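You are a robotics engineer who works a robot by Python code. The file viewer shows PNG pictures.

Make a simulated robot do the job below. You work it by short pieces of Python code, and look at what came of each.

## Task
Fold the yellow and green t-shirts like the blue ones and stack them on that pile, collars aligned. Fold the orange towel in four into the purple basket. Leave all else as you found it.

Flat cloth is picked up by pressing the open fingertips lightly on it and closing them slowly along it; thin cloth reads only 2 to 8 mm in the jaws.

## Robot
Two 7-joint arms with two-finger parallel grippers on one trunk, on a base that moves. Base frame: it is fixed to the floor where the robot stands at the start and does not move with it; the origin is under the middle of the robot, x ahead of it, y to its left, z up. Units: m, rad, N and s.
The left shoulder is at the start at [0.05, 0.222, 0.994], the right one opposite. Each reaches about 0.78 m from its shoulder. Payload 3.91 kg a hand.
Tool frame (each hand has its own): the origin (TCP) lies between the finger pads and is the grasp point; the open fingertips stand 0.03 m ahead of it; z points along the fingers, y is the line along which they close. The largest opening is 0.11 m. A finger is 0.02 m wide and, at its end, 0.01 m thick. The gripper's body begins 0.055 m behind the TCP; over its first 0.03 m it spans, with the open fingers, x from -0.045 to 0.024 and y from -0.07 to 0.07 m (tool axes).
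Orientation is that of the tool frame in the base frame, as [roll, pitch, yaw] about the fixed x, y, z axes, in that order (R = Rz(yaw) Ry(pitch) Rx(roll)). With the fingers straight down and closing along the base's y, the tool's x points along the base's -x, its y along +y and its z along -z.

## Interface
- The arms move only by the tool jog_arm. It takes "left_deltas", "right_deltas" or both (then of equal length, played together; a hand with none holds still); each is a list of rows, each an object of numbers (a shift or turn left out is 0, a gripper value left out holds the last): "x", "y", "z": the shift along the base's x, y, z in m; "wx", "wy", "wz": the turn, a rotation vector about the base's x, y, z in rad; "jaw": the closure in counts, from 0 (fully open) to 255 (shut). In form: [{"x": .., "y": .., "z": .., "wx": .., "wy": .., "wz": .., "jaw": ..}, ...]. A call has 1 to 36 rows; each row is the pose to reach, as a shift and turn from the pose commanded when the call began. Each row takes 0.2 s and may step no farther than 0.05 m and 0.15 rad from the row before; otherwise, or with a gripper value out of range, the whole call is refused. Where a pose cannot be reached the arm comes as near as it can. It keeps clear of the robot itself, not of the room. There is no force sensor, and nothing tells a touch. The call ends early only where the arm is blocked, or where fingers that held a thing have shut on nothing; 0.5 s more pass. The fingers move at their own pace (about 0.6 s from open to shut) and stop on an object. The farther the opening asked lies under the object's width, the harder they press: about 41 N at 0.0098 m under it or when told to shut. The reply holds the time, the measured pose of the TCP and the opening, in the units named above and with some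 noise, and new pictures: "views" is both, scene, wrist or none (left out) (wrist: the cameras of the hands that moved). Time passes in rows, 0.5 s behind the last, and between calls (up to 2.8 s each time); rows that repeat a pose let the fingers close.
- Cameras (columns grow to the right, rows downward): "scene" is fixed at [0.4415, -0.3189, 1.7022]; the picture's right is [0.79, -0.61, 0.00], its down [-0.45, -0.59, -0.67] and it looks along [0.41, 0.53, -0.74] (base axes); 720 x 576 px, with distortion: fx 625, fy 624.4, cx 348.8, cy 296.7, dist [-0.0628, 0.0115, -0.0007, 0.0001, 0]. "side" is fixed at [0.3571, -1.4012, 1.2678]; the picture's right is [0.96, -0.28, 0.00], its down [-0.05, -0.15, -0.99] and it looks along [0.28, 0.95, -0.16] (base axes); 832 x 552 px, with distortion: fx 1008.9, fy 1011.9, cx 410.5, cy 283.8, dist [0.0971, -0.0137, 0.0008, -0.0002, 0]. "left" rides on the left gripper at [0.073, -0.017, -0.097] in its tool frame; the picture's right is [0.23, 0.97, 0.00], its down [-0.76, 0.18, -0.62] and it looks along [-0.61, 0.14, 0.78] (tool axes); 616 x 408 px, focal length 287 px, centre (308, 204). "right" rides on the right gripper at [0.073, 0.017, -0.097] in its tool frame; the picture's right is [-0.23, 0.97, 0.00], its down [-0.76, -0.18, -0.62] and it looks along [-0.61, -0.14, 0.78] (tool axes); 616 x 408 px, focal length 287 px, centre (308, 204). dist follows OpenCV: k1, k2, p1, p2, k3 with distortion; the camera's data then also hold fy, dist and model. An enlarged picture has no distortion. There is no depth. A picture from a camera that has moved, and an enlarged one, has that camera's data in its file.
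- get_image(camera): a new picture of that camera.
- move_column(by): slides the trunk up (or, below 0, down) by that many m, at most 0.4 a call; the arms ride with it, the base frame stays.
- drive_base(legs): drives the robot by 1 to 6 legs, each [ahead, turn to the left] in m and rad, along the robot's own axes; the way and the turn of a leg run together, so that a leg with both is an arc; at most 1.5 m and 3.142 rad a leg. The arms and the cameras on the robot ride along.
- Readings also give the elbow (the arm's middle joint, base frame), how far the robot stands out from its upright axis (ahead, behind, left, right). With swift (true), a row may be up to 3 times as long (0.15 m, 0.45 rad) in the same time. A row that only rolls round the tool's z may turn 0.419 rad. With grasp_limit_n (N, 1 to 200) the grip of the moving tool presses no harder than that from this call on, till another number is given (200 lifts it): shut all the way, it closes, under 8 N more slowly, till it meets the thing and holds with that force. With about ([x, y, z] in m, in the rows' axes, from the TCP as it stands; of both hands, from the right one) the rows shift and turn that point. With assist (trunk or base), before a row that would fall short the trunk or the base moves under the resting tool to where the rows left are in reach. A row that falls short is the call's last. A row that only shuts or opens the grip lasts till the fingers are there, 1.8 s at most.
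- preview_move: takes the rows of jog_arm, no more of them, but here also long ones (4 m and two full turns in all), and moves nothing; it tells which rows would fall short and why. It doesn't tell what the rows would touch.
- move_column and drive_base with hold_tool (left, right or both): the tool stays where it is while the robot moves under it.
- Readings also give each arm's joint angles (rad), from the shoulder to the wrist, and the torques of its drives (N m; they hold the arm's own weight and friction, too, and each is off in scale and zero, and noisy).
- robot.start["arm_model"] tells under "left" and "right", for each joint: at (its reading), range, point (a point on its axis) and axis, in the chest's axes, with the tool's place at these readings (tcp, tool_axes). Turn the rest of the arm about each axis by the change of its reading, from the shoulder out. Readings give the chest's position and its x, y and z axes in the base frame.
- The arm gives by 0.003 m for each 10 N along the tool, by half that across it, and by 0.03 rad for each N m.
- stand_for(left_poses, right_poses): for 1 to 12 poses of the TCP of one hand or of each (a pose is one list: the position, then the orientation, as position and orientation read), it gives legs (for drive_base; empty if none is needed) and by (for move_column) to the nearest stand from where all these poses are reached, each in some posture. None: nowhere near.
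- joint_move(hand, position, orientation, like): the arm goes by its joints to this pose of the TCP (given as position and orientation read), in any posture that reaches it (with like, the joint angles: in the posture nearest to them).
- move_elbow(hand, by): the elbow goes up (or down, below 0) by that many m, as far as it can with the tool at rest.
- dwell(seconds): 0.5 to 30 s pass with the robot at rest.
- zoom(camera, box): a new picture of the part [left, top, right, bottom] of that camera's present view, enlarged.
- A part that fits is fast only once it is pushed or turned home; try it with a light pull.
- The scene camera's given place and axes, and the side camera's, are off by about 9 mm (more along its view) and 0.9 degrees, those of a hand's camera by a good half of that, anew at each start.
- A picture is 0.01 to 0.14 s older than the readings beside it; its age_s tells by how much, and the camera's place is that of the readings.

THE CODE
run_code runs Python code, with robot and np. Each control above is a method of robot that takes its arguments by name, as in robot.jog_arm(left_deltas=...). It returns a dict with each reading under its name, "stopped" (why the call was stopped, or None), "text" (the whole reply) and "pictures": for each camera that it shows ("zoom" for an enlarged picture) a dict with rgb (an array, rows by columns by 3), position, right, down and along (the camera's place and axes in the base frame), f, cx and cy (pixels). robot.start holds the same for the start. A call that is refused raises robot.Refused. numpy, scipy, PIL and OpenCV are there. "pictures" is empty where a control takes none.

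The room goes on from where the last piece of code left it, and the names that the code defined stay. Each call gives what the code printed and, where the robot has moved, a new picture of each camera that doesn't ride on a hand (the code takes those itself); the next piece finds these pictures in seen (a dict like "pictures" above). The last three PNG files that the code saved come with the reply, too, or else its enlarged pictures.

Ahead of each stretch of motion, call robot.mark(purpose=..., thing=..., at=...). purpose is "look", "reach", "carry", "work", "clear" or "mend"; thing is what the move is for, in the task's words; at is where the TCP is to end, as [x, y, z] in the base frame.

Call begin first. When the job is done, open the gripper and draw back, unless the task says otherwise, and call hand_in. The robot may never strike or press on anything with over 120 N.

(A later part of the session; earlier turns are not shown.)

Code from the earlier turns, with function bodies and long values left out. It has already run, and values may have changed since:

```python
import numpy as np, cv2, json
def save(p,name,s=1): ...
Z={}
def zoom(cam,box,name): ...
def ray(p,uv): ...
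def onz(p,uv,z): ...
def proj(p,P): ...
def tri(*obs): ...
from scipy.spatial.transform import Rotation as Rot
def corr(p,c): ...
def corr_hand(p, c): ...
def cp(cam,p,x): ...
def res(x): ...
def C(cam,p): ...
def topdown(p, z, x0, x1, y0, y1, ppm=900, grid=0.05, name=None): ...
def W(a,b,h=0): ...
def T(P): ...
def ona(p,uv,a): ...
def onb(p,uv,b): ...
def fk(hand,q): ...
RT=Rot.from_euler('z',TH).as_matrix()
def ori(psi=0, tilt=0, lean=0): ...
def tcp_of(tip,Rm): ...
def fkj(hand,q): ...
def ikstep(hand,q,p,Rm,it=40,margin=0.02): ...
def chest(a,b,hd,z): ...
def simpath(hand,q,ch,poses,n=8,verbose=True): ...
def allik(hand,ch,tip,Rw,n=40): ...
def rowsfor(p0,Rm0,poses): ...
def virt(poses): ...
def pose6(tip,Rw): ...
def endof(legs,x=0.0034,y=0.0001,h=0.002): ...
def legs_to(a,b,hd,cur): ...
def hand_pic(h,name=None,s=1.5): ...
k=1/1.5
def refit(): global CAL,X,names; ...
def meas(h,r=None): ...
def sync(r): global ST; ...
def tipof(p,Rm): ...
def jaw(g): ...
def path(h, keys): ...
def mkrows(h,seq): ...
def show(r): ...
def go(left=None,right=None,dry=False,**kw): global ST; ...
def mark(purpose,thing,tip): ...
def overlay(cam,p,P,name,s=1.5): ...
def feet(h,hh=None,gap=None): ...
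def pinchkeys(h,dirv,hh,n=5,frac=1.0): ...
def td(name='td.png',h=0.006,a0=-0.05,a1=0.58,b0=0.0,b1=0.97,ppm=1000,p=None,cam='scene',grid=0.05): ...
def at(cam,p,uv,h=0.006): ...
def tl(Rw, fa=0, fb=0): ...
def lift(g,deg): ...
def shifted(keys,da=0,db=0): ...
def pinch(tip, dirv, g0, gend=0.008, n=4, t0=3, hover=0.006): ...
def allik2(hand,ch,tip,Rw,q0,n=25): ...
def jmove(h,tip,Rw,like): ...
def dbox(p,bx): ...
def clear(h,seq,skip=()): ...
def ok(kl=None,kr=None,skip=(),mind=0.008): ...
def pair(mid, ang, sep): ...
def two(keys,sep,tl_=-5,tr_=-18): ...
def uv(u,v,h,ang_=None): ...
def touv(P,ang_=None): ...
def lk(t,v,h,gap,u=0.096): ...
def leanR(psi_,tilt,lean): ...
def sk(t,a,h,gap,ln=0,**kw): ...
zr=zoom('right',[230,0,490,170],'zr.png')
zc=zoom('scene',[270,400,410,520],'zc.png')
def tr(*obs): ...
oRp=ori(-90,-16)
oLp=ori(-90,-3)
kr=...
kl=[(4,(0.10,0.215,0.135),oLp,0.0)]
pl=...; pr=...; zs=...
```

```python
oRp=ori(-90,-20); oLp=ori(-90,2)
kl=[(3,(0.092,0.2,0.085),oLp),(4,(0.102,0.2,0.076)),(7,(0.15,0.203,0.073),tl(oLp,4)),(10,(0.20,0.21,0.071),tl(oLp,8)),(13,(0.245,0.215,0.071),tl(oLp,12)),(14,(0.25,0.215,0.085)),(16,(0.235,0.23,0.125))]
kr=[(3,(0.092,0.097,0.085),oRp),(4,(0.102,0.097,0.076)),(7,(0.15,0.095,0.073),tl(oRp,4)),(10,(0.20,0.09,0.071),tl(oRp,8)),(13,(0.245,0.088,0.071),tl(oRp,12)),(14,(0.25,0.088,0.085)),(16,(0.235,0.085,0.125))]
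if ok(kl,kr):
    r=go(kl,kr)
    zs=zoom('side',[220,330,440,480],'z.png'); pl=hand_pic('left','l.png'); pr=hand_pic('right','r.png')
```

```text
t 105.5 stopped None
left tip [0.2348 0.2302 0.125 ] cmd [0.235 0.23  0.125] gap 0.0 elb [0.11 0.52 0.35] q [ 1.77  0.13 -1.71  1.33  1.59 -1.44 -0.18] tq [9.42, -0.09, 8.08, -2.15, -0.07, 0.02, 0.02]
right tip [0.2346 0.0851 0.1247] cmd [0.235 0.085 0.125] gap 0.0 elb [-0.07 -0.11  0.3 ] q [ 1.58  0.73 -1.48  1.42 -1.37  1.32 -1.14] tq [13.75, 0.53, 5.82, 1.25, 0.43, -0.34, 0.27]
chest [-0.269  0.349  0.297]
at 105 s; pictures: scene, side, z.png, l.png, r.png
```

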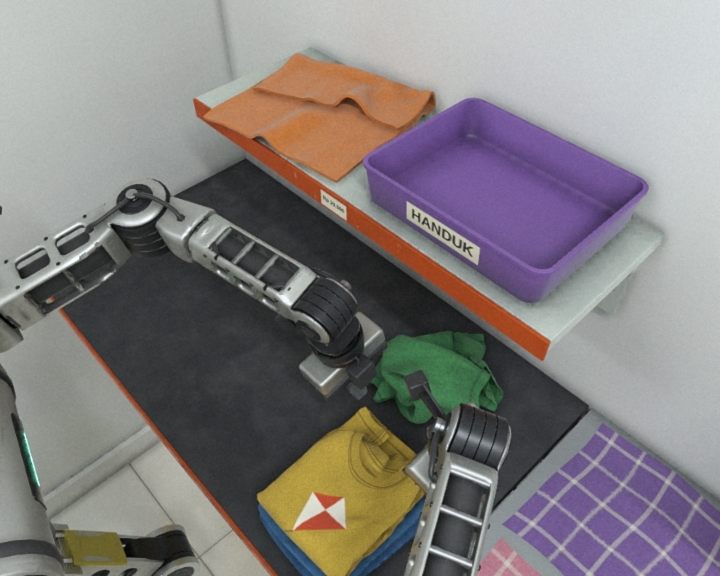

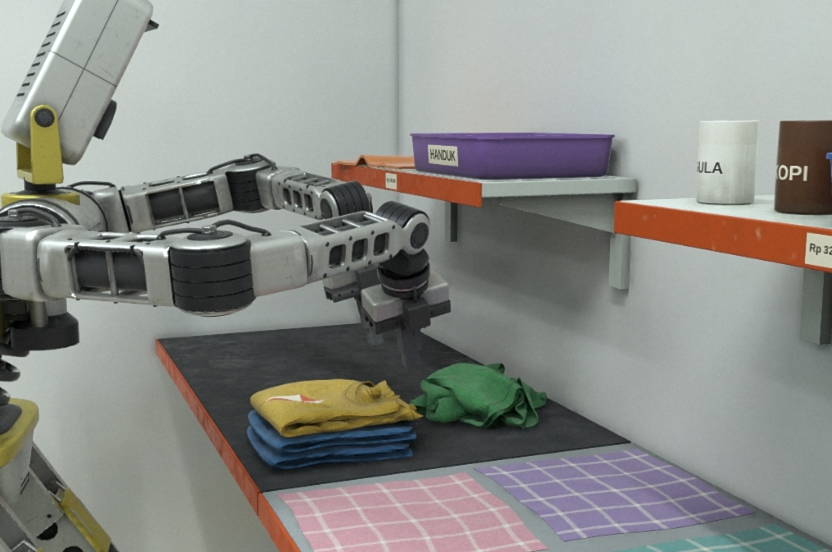

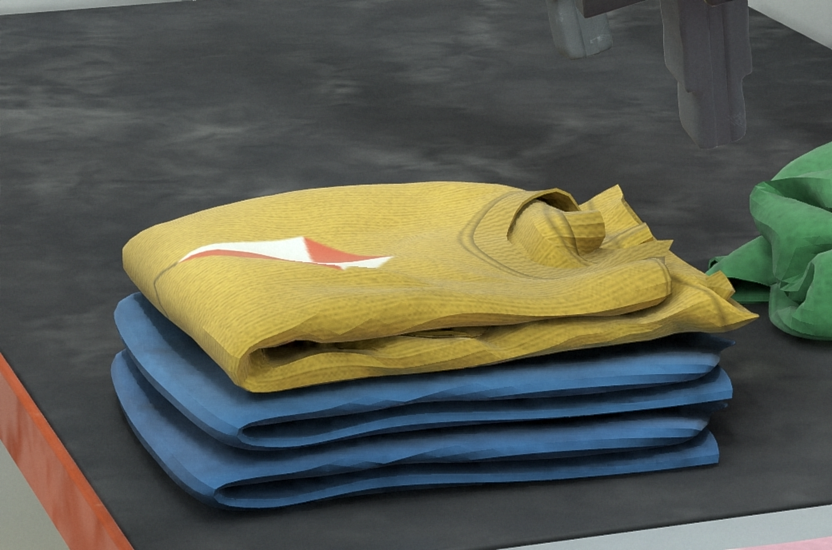

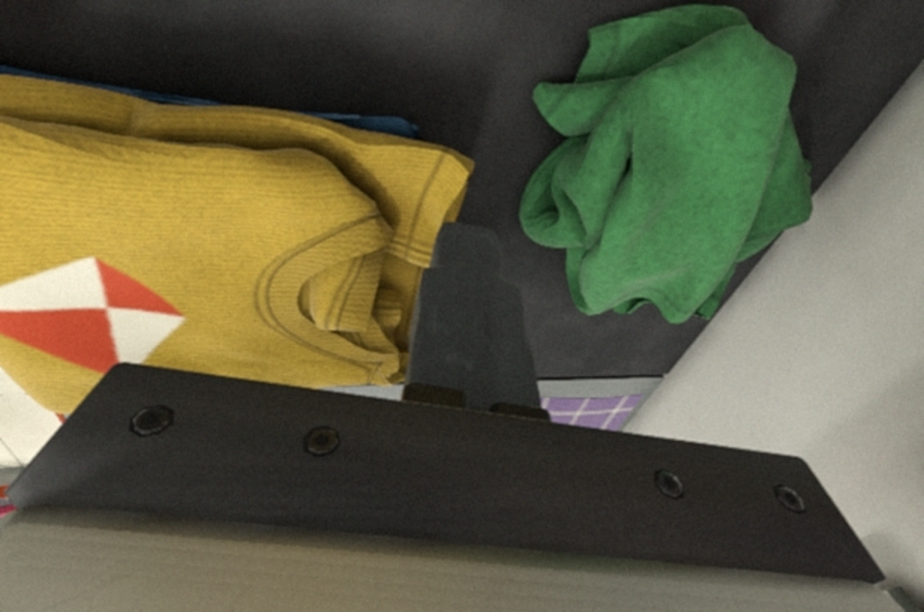

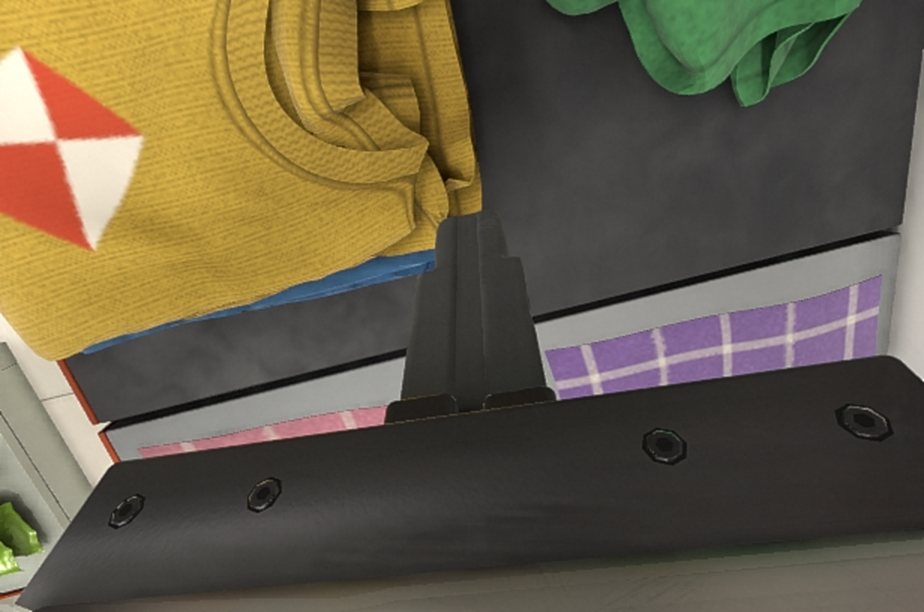

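```python
zc=zoom('scene',[290,395,440,515],'zc.png'); zl=zoom('left',[130,60,350,270],'zl.png')
td('td.png',h=0.066,a0=-0.02,a1=0.32,b0=0.0,b1=0.32,ppm=2200,p=zoom('scene',[240,390,450,576],'z3.png'),grid=0.025);
import os; os.remove('z3.png')
```

```text
at 105 s; pictures: zc.png, zl.png, td.png
```

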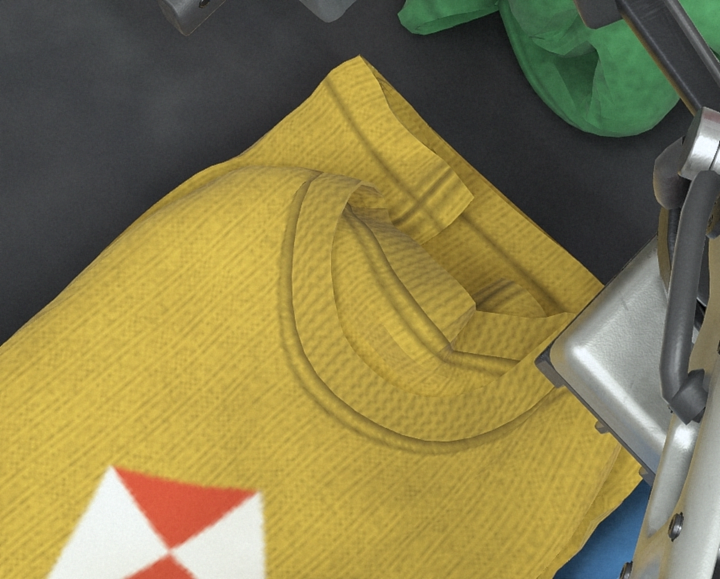

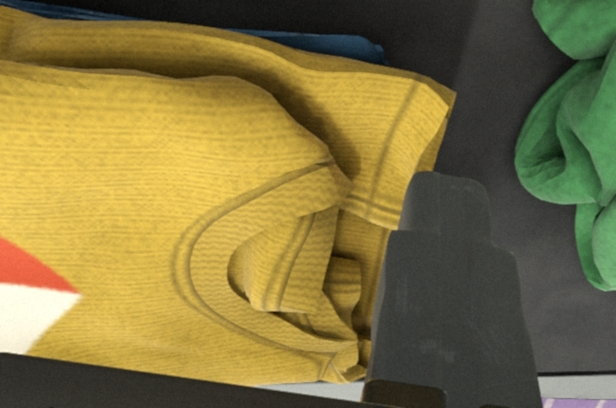

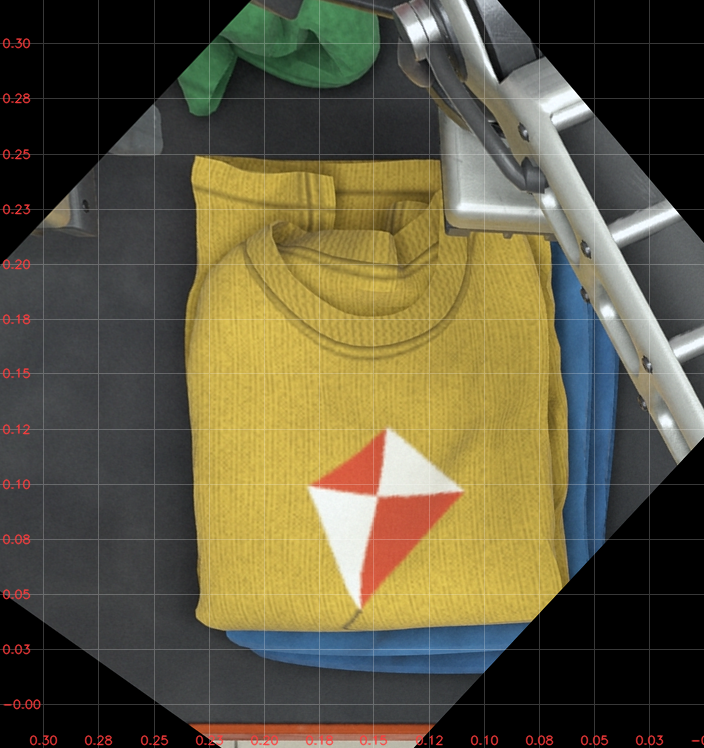

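```python
gl=zoom('left',[335,0,555,230],'gl.png'); gc=zoom('scene',[425,320,515,430],'gc.png'); gs=zoom('side',[455,355,555,435],'gs.png')
```

```text
at 105 s; pictures: gl.png, gc.png, gs.png
```

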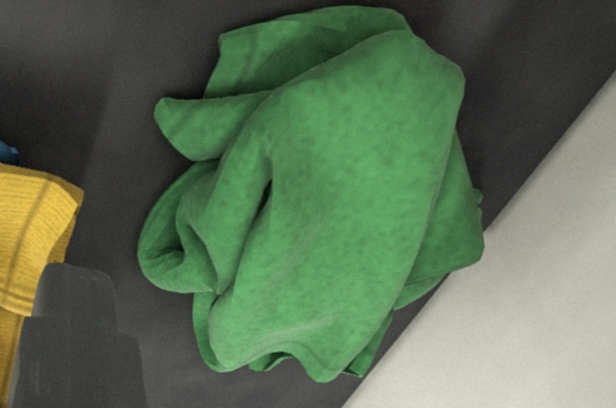

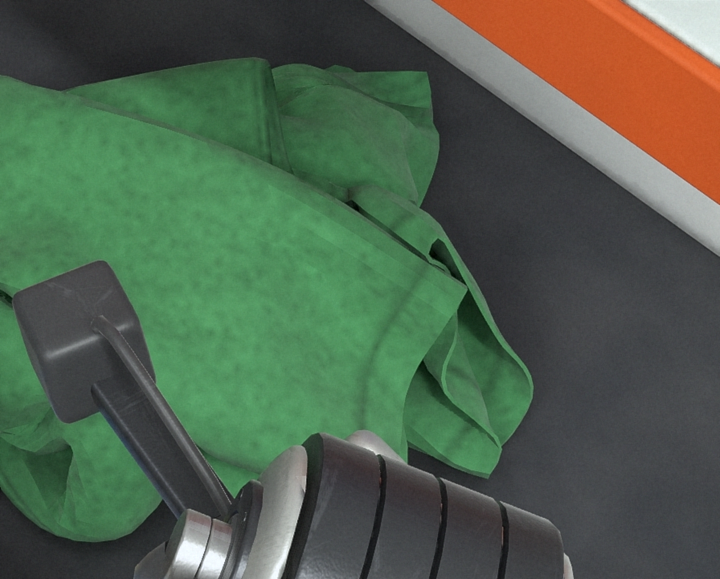

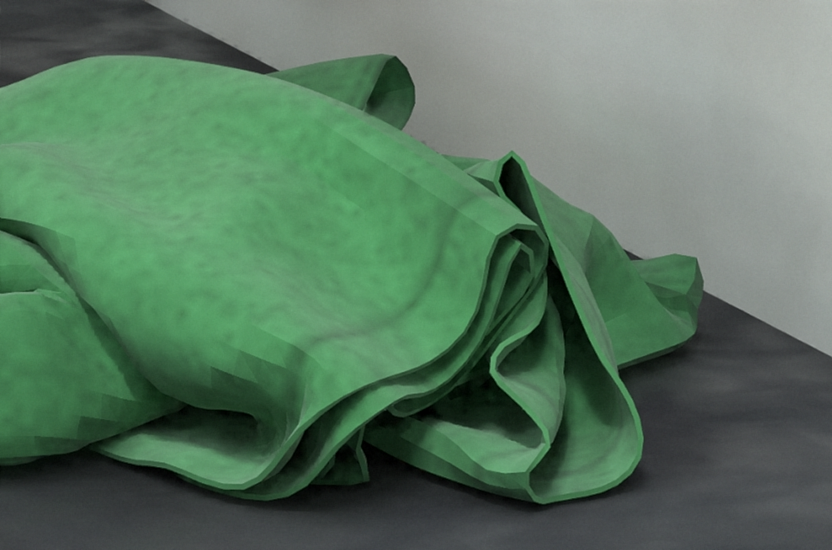

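```python
zg=Z['zg.png']; sg=Z['sg.png']
print('top fold',tr(('scene',zg,(594,288)),('side',gs,(530,228))))
print('hem low',tr(('scene',zg,(500,480)),('side',gs,(250,492))))
print('hem rise',tr(('scene',zg,(545,420)),('side',gs,(305,428))))
print('A?',onb(C('side',gs),(95,450),0.16).round(3),at('side',gs,(95,450),0.006),at('scene',zg,(360,442),0.006))
print('cuff low',tr(('scene',zg,(612,440)),('side',gs,(535,500))))
print('cuff top',tr(('scene',zg,(568,250)),('side',gs,(512,155))))
print('left piece',at('left',gl,(222,38),0.008),at('left',gl,(205,98),0.008))
print('knee',tr(('scene',seen['scene'],(178,545)),('left',pl,(0,0)))[1], [at('scene',seen['scene'],(178,545),h_) for h_ in(-0.3,-0.4,-0.5)])
td('td.png',h=0.02,a0=0.25,a1=0.56,b0=0.04,b1=0.38,ppm=2400,p=zg,grid=0.025);
gr=zoom('right',[350,0,600,110],'gr.png')
```

```text
top fold (array([0.439, 0.137, 0.059]), [0.0014, 0.0014])
hem low (array([0.369, 0.122, 0.012]), [0.0062, 0.0062])
hem rise (array([0.388, 0.123, 0.027]), [0.0114, 0.0114])
A? [0.343 0.16  0.011] [0.35  0.176 0.006] [0.352 0.171 0.006]
cuff low (array([0.423, 0.104, 0.007]), [0.0003, 0.0003])
cuff top (array([0.44 , 0.15 , 0.072]), [0.0004, 0.0004])
left piece [0.313 0.288 0.008] [0.315 0.265 0.008]
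knee [0.0612, 0.0612] [array([-0.073,  0.415, -0.3  ]), array([-0.07 ,  0.461, -0.4  ]), array([-0.067,  0.507, -0.5  ])]
at 105 s; pictures: td.png, gr.png
```

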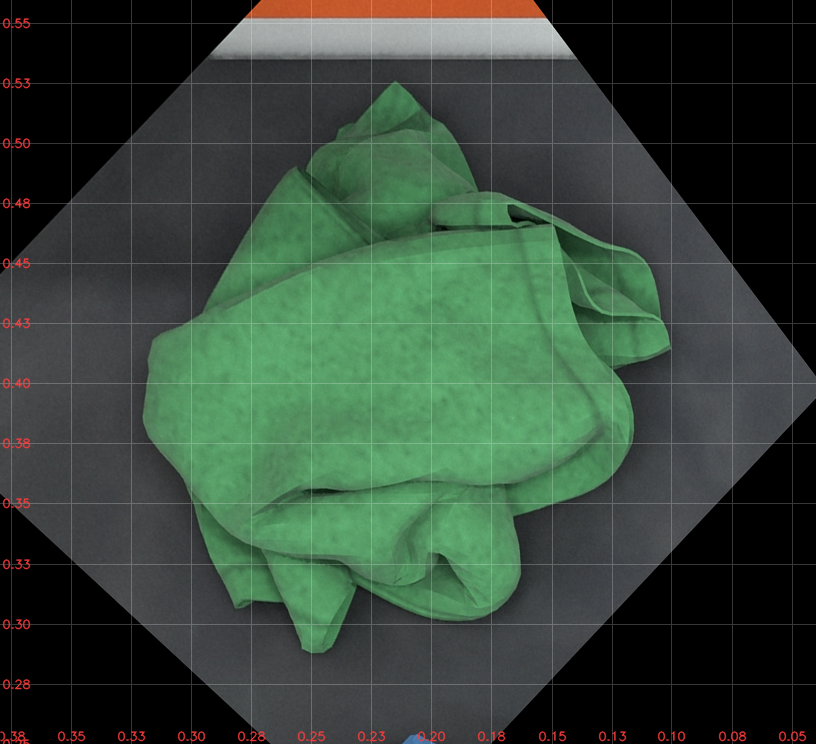

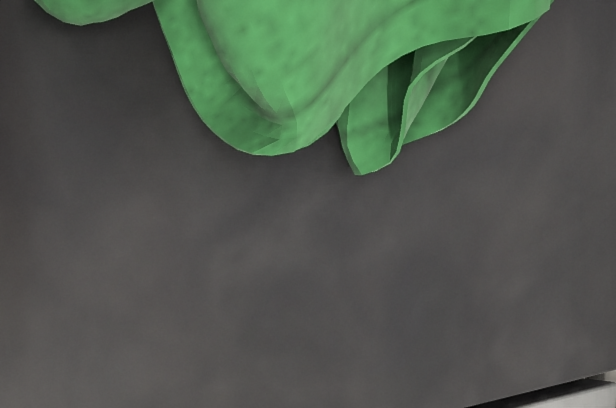

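```python
ga=zoom('left',[350,0,510,110],'ga.png')
td('td.png',h=0.007,a0=0.27,a1=0.47,b0=0.18,b1=0.34,ppm=4000,p=ga,cam='left',grid=0.02);
gq=zoom('scene',[360,335,420,410],'gq.png')
```

```text
at 105 s; pictures: ga.png, td.png, gq.png
```

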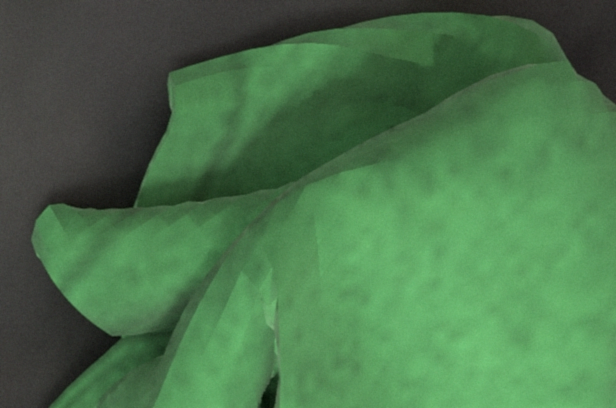

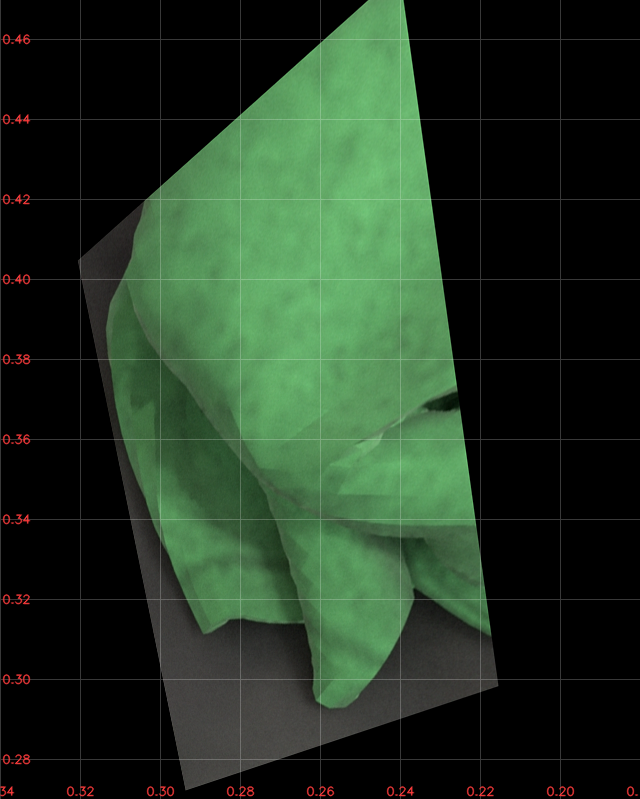

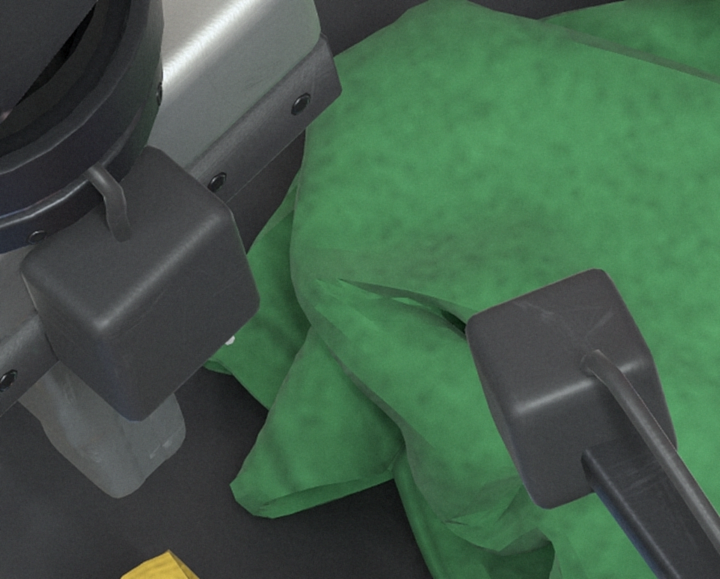

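```python
mark('reach','green t-shirt',(0.338,0.283,0.005))
r=robot.drive_base(legs=[[0.0,0.471]],hold_tool='right'); sync(r); show(r)
oA=ori(-80,-8)
kr=[(4,(0.245,0.19,0.11),tl(ori(-85,-12),5)),(7,(0.305,0.265,0.068),oA,0.014),(9,(0.324,0.281,0.045),oA,0.014)]
kl=[(9,(0.12,0.68,0.15),ori(-70,15),0.05)]
if not r['stopped'] and ok(kl,kr):
    r=go(kl,kr)
    pr=hand_pic('right'); overlay('right',pr,feet('right',0.006),'r.png'); zoom('side',[380,330,520,430],'z.png')
```

```text
t 110.1 stopped None
left tip [0.2344 0.4695 0.1254] cmd [0.2344 0.4695 0.1254] gap 0.0 elb [-0.    0.67  0.35] q [ 1.76  0.13 -1.7   1.32  1.58 -1.45 -0.17] tq [9.2, -0.03, 7.7, -1.8, -0.19, 0.09, 0.05]
right tip [0.2332 0.0831 0.1253] cmd [0.2332 0.0831 0.1253] gap 0.0 elb [-0.06 -0.13  0.3 ] q [ 1.51  1.55 -1.41  1.87 -1.36  1.31 -1.04] tq [5.85, 1.59, 5.58, 1.68, 0.36, -0.45, 0.28]
chest [-0.269  0.349  0.297]
right near {'shelf': (0.003, 'wrist', 6), 'basket': (0.036, 'wrist', 6)}
at 110 s; pictures: scene, side
```

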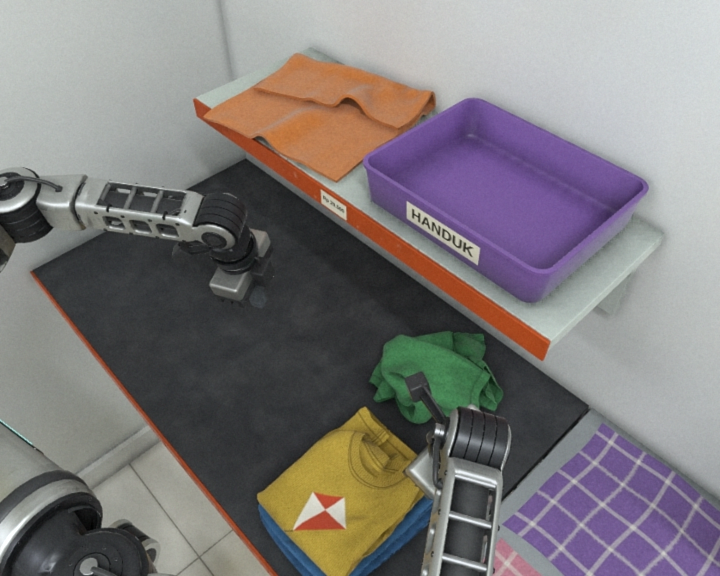

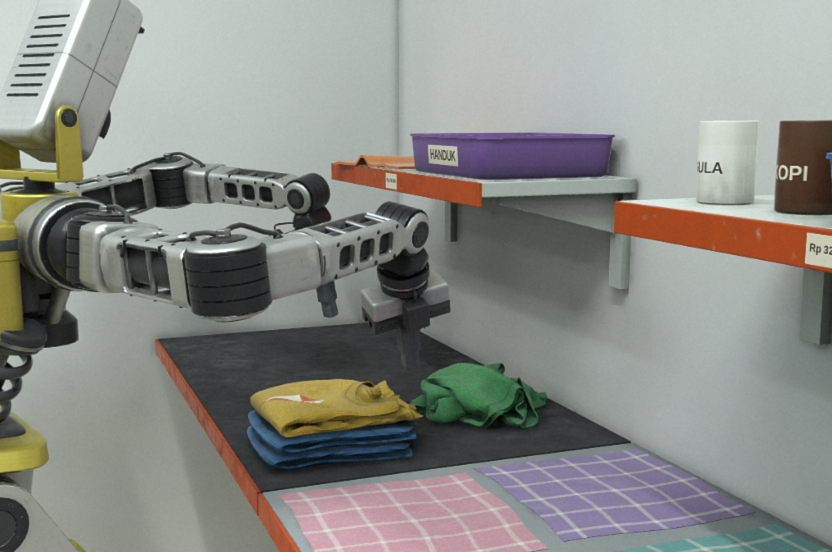

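```python
kr=[(4,(0.255,0.22,0.105),tl(ori(-85,-14),14)),(7,(0.308,0.278,0.058),tl(oA,9),0.014),(10,(0.324,0.281,0.04),oA,0.014)]
kl=[(10,(0.12,0.68,0.15),ori(-70,15),0.05)]
if ok(kl,kr):
    r=go(kl,kr)
    pr=hand_pic('right'); overlay('right',pr,feet('right',0.006),'r.png'); zoom('side',[380,330,520,430],'z.png')
```

```text
right near {'shelf': (0.028, 'wrist', 6)}
t 112.6 stopped None
left tip [0.1195 0.6799 0.1498] cmd [0.12 0.68 0.15] gap 0.05 elb [-0.16  0.85  0.33] q [ 1.74  0.96 -1.58  1.7   1.86 -1.49 -0.74] tq [7.27, -1.52, 8.69, -0.76, 0.21, 0.24, 0.08]
right tip [0.3238 0.281  0.0394] cmd [0.324 0.281 0.04 ] gap 0.0143 elb [0.12 0.05 0.27] q [ 1.46  0.65 -1.51  1.2  -1.54  1.45 -0.93] tq [14.61, 1.93, 5.36, 1.95, 0.16, -0.23, 0.26]
chest [-0.269  0.349  0.297]
at 113 s; pictures: scene, side, r.png, z.png
```

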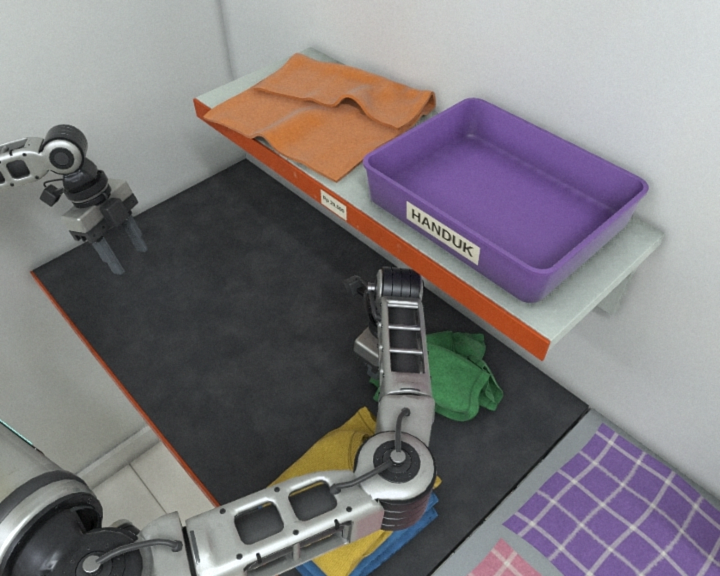

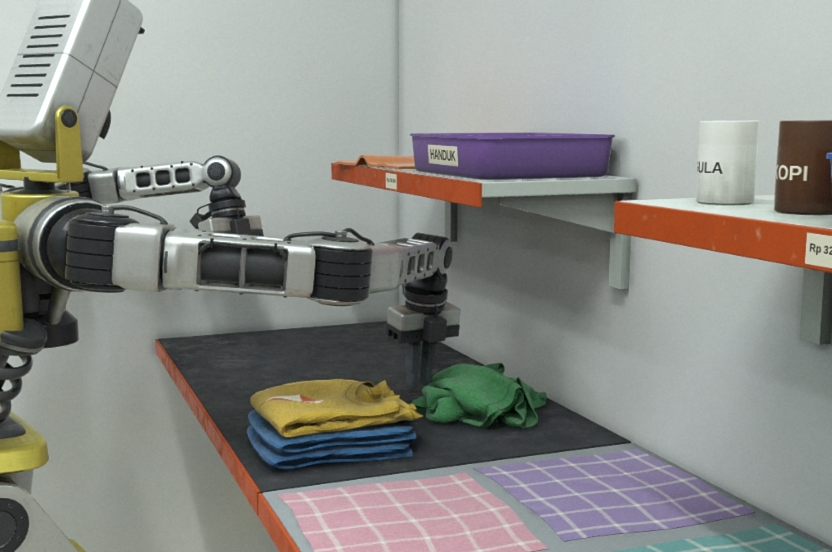

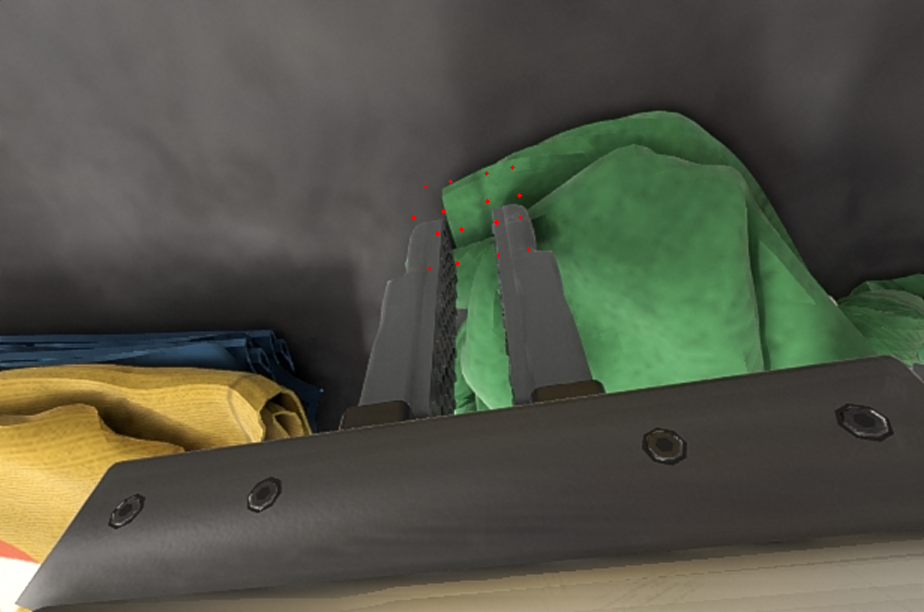

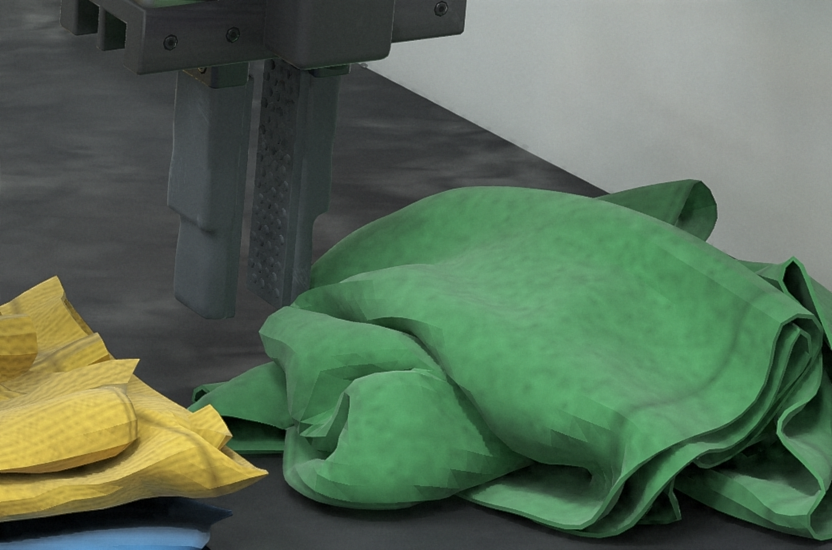

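```python
oA=ori(-73,-8); dA=np.array([0.956,0.292,0]); f0=np.array([0.320,0.2795,0])
def cA(g,h): return f0+dA*g/2+[0,0,h]
kr=[(1,cA(0.008,0.03)-dA*0.006,ori(-76,-8),0.008),(3,cA(0.008,0.014)-dA*0.003,oA,0.008),(4,cA(0.022,0.013),None,0.02),(6,cA(0.038,0.012),None,0.038),(8,cA(0.038,0.0042),None,0.038)]
if ok(None,kr):
    r=go(None,kr)
    pr=hand_pic('right','r.png')
```

```text
t 114.8 stopped None
left tip [0.119  0.6801 0.1503] cmd [0.12 0.68 0.15] gap 0.05 elb [-0.16  0.85  0.33] q [ 1.73  0.96 -1.58  1.7   1.86 -1.49 -0.74] tq [7.11, -1.5, 8.29, -1.05, 0.18, 0.22, 0.04]
right tip [0.3384 0.2856 0.01  ] cmd [0.3382 0.285  0.0042] gap 0.0374 elb [0.12 0.08 0.26] q [ 1.41  0.57 -1.52  1.05 -1.54  1.41 -1.14] tq [10.33, 1.53, 2.02, 1.41, -0.14, -0.38, 0.26]
chest [-0.27   0.349  0.297]
at 115 s; pictures: scene, side, r.png
```

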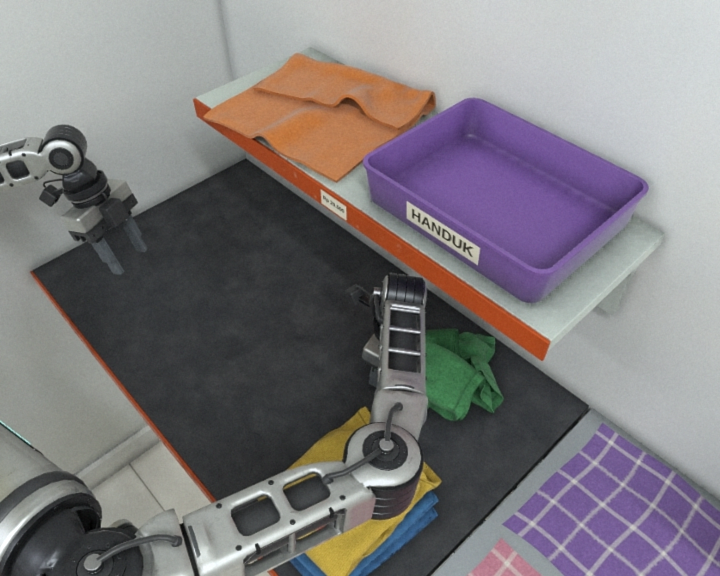

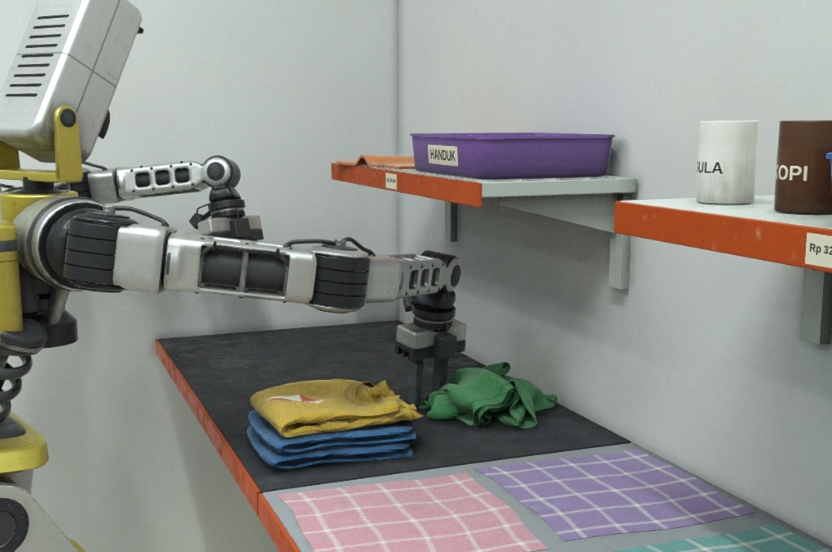

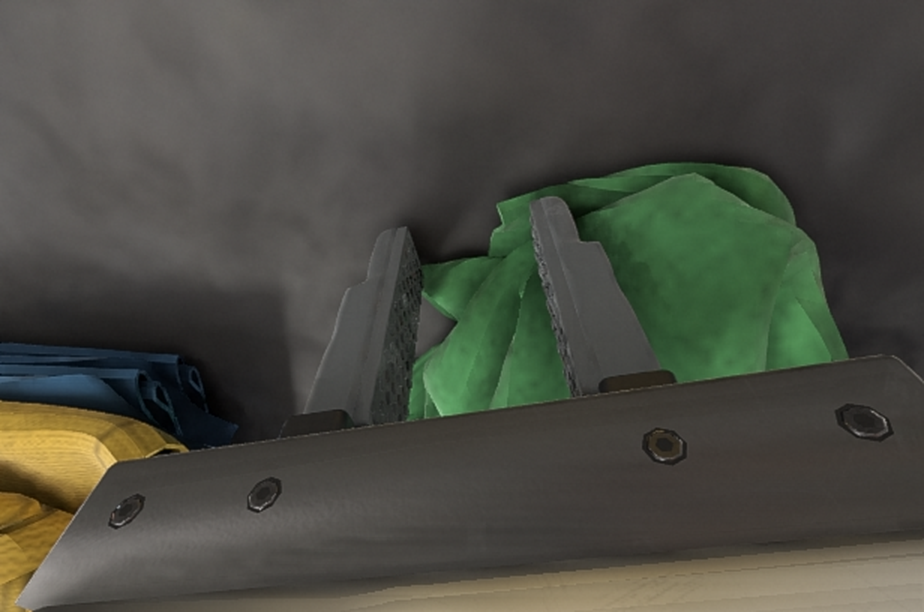

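```python
mark('mend','green t-shirt',(0.365,0.293,0.007))
fi=f0+dA*0.0385   # inner finger's face
def lA(deg): return Rot.from_rotvec(np.radians(-deg)*(RT@np.array([-dA[1],dA[0],0]))).as_matrix()@oA
f1=fi+dA*0.001
def cB(g,h,ln): return f1+dA*g/2+[0,0,h+(g/2+0.008)*np.sin(np.radians(ln))]
kr=[(2,cA(0.038,0.019),None,0.038),(3,fi-dA*0.012+[0,0,0.02],lA(3),0.03),(5,fi+[0,0,0.019],lA(6),0.002),(7,cB(0.002,0.005,7),lA(7),0.002),
    (8,cB(0.010,0.005,8),lA(8),0.002),(9,cB(0.020,0.005,9),lA(9),0.012),(10,cB(0.030,0.005,9),lA(9),0.023),(11,cB(0.038,0.005,9),lA(9),0.033),(12,cB(0.04,0.005,9),None,0.04)]
if ok(None,kr):
    r=go(None,kr)
    pr=hand_pic('right','r.png'); zoom('side',[380,330,520,430],'z.png')
```

```text
t 117.9 stopped None
left tip [0.1194 0.6801 0.1502] cmd [0.12 0.68 0.15] gap 0.05 elb [-0.16  0.85  0.33] q [ 1.74  0.96 -1.58  1.7   1.86 -1.49 -0.74] tq [7.67, -1.69, 8.3, -1.06, 0.21, 0.18, 0.04]
right tip [0.3765 0.2972 0.0124] cmd [0.3769 0.2969 0.0094] gap 0.0405 elb [0.13 0.08 0.25] q [ 1.41  0.55 -1.5   1.   -1.61  1.28 -1.17] tq [13.4, 0.52, 3.23, 1.61, -0.02, -0.44, 0.23]
chest [-0.27   0.349  0.297]
at 118 s; pictures: scene, side, r.png, z.png
```

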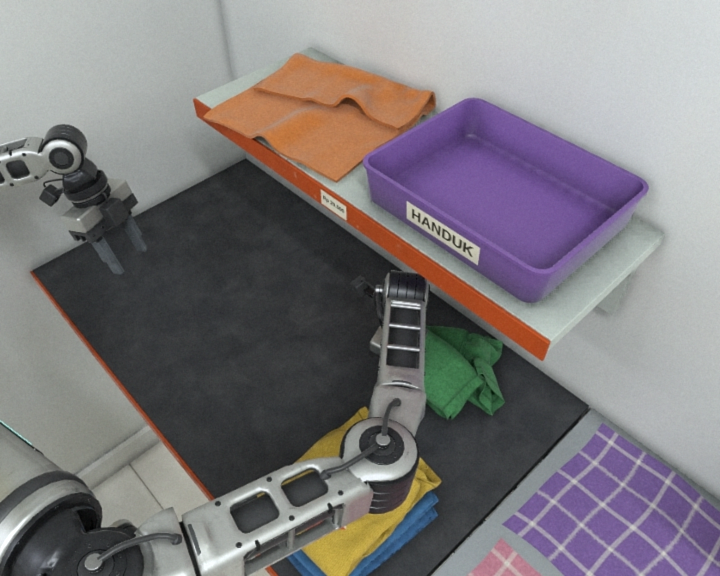

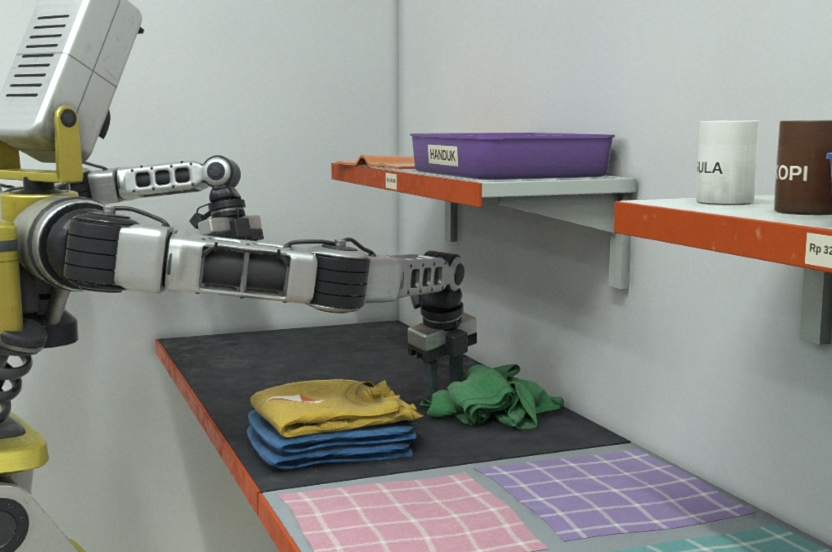

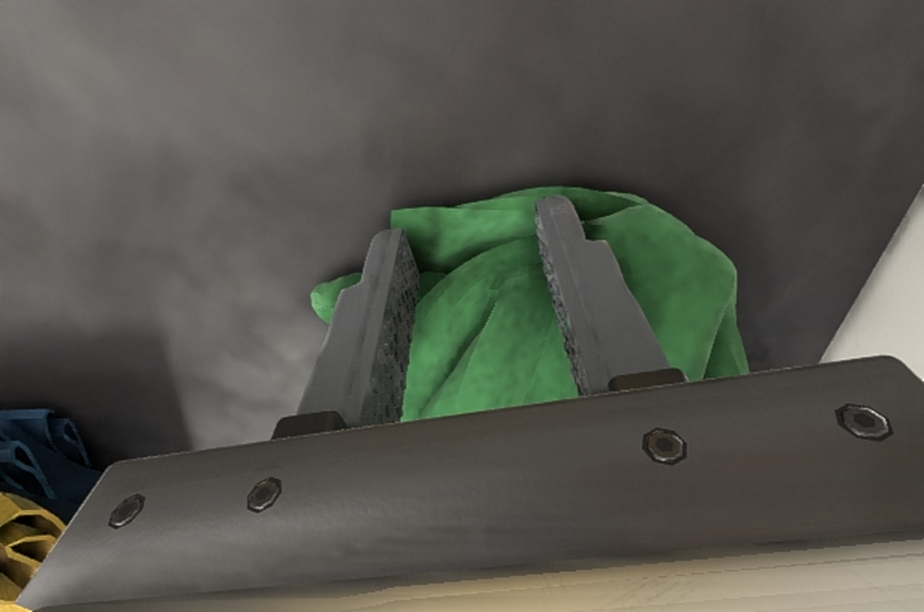

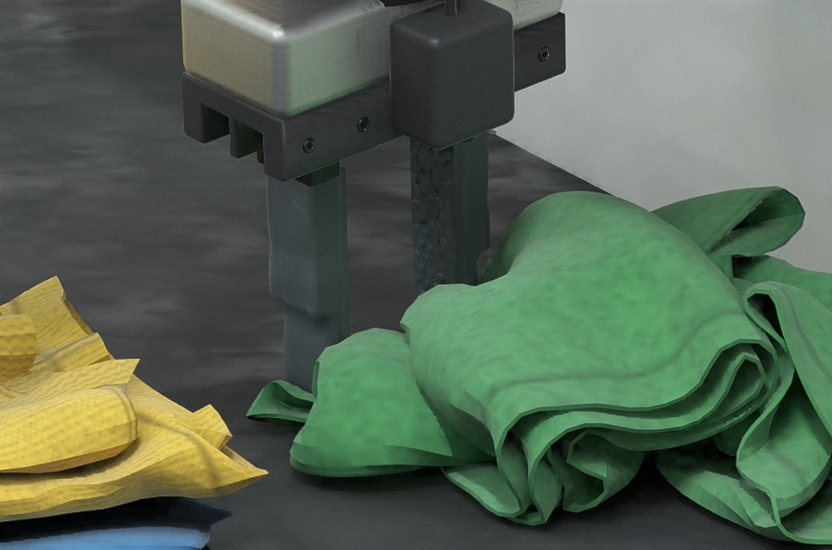

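```python
mark('work','green t-shirt',(0.17,0.52,0.55))
c0=cB(0.04,0.0,0); c0[2]=0.0055
kr=pinch(c0,-dA[:2],0.04,gend=0.008,n=4,t0=2,hover=0.002); kr[0]=(1,kr[0][1],lA(4),0.04); kr[1]=(2,kr[1][1],lA(0),0.04)
n0=kr[-1][0]
kr+=[(n0+3,(0.335,0.335,0.04),tl(oA,6,6))]
if ok(None,kr):
    r=go(None,kr)
    pr=hand_pic('right','r.png'); zoom('side',[360,310,540,430],'z.png')
```

```text
t 121.0 stopped None
left tip [0.1199 0.68   0.1501] cmd [0.12 0.68 0.15] gap 0.05 elb [-0.16  0.85  0.33] q [ 1.74  0.96 -1.58  1.7   1.86 -1.49 -0.74] tq [7.52, -2.16, 8.32, -0.88, 0.18, 0.17, 0.03]
right tip [0.3345 0.3351 0.0402] cmd [0.335 0.335 0.04 ] gap 0.0041 elb [0.12 0.07 0.26] q [ 1.43  0.58 -1.47  1.21 -1.58  1.32 -1.01] tq [14.92, 1.69, 5.73, 1.47, 0.35, -0.3, 0.19]
chest [-0.269  0.349  0.297]
at 121 s; pictures: scene, side, r.png, z.png
```

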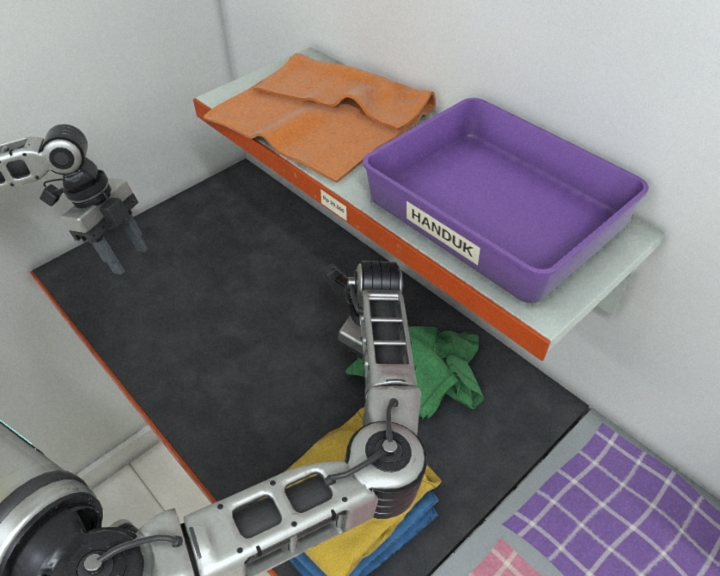

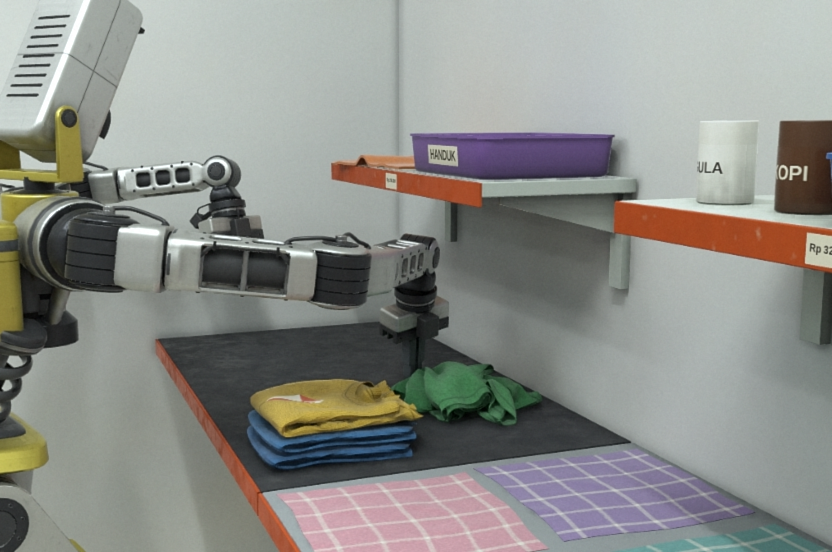

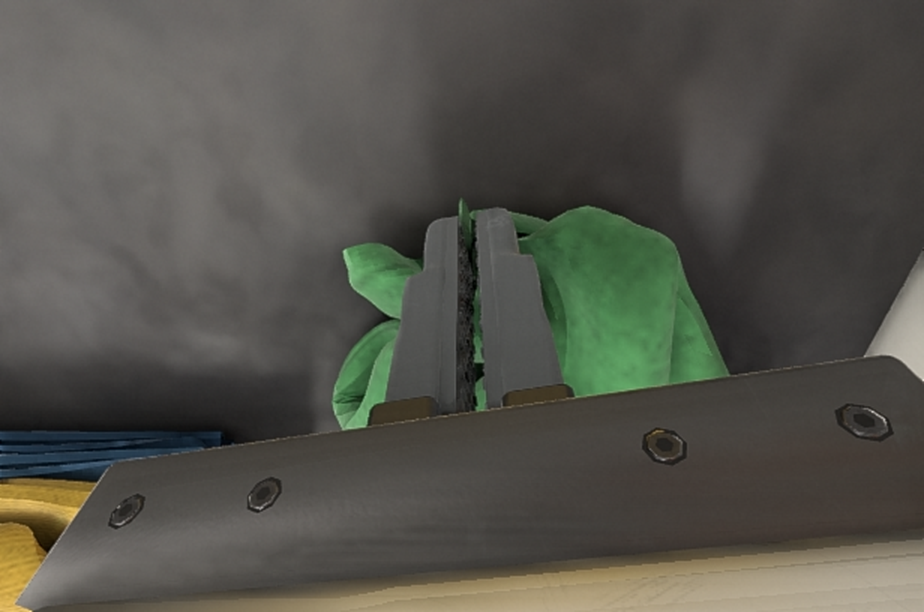

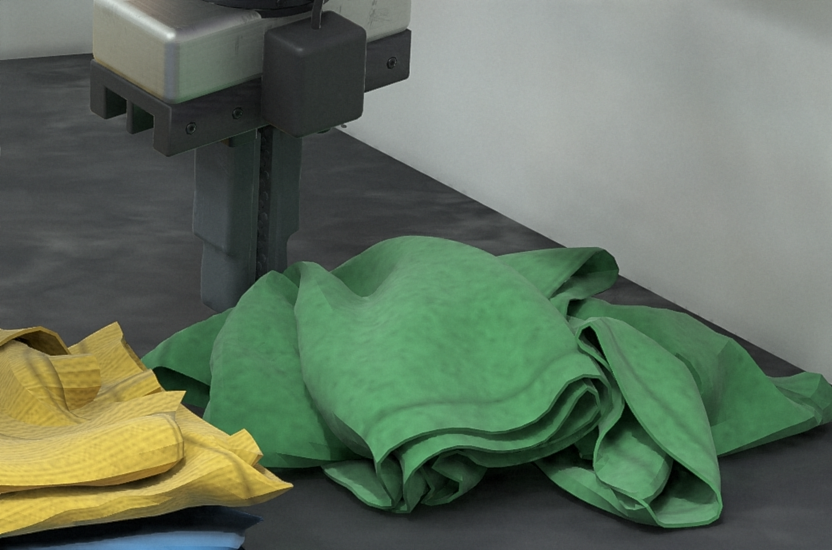

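```python
kr=[(4,(0.34,0.45,0.055),ori(-90,-24)),(8,(0.30,0.56,0.11),ori(-103,-45)),(13,(0.215,0.56,0.26),ori(-110,-65)),(18,(0.19,0.50,0.45),ori(-112,-80)),(23,(0.19,0.46,0.62),ori(-112,-88))]
kl=[(8,(0.08,0.77,0.2),ori(-55,25),0.05),(23,(0.09,0.72,0.27),ori(-55,45),0.05)]
if ok(kl,kr):
    r=go(kl,kr)
    pl=hand_pic('left','l.png'); zoom('side',[200,20,480,420],'z.png')
```

```text
left near {'sidewall': (0.019, 'elbow', 19)}
right near {'shelf': (0.036, 'cam', 10)}
t 126.6 stopped None
left tip [0.0898 0.7202 0.2697] cmd [0.09 0.72 0.27] gap 0.05 elb [-0.27  0.87  0.32] q [ 1.78  1.32 -1.4   1.73  2.23 -1.36 -0.74] tq [5.09, -2.97, 8.15, -0.92, 0.5, 0.41, 0.02]
right tip [0.1897 0.4602 0.6202] cmd [0.19 0.46 0.62] gap 0.0037 elb [0.11 0.07 0.4 ] q [ 1.95  0.55 -0.86  1.58 -1.65  0.97  0.37] tq [11.09, 0.46, 4.53, -0.12, -0.4, -1.09, 0.2]
chest [-0.269  0.349  0.297]
at 128 s; pictures: scene, side, l.png, z.png
```

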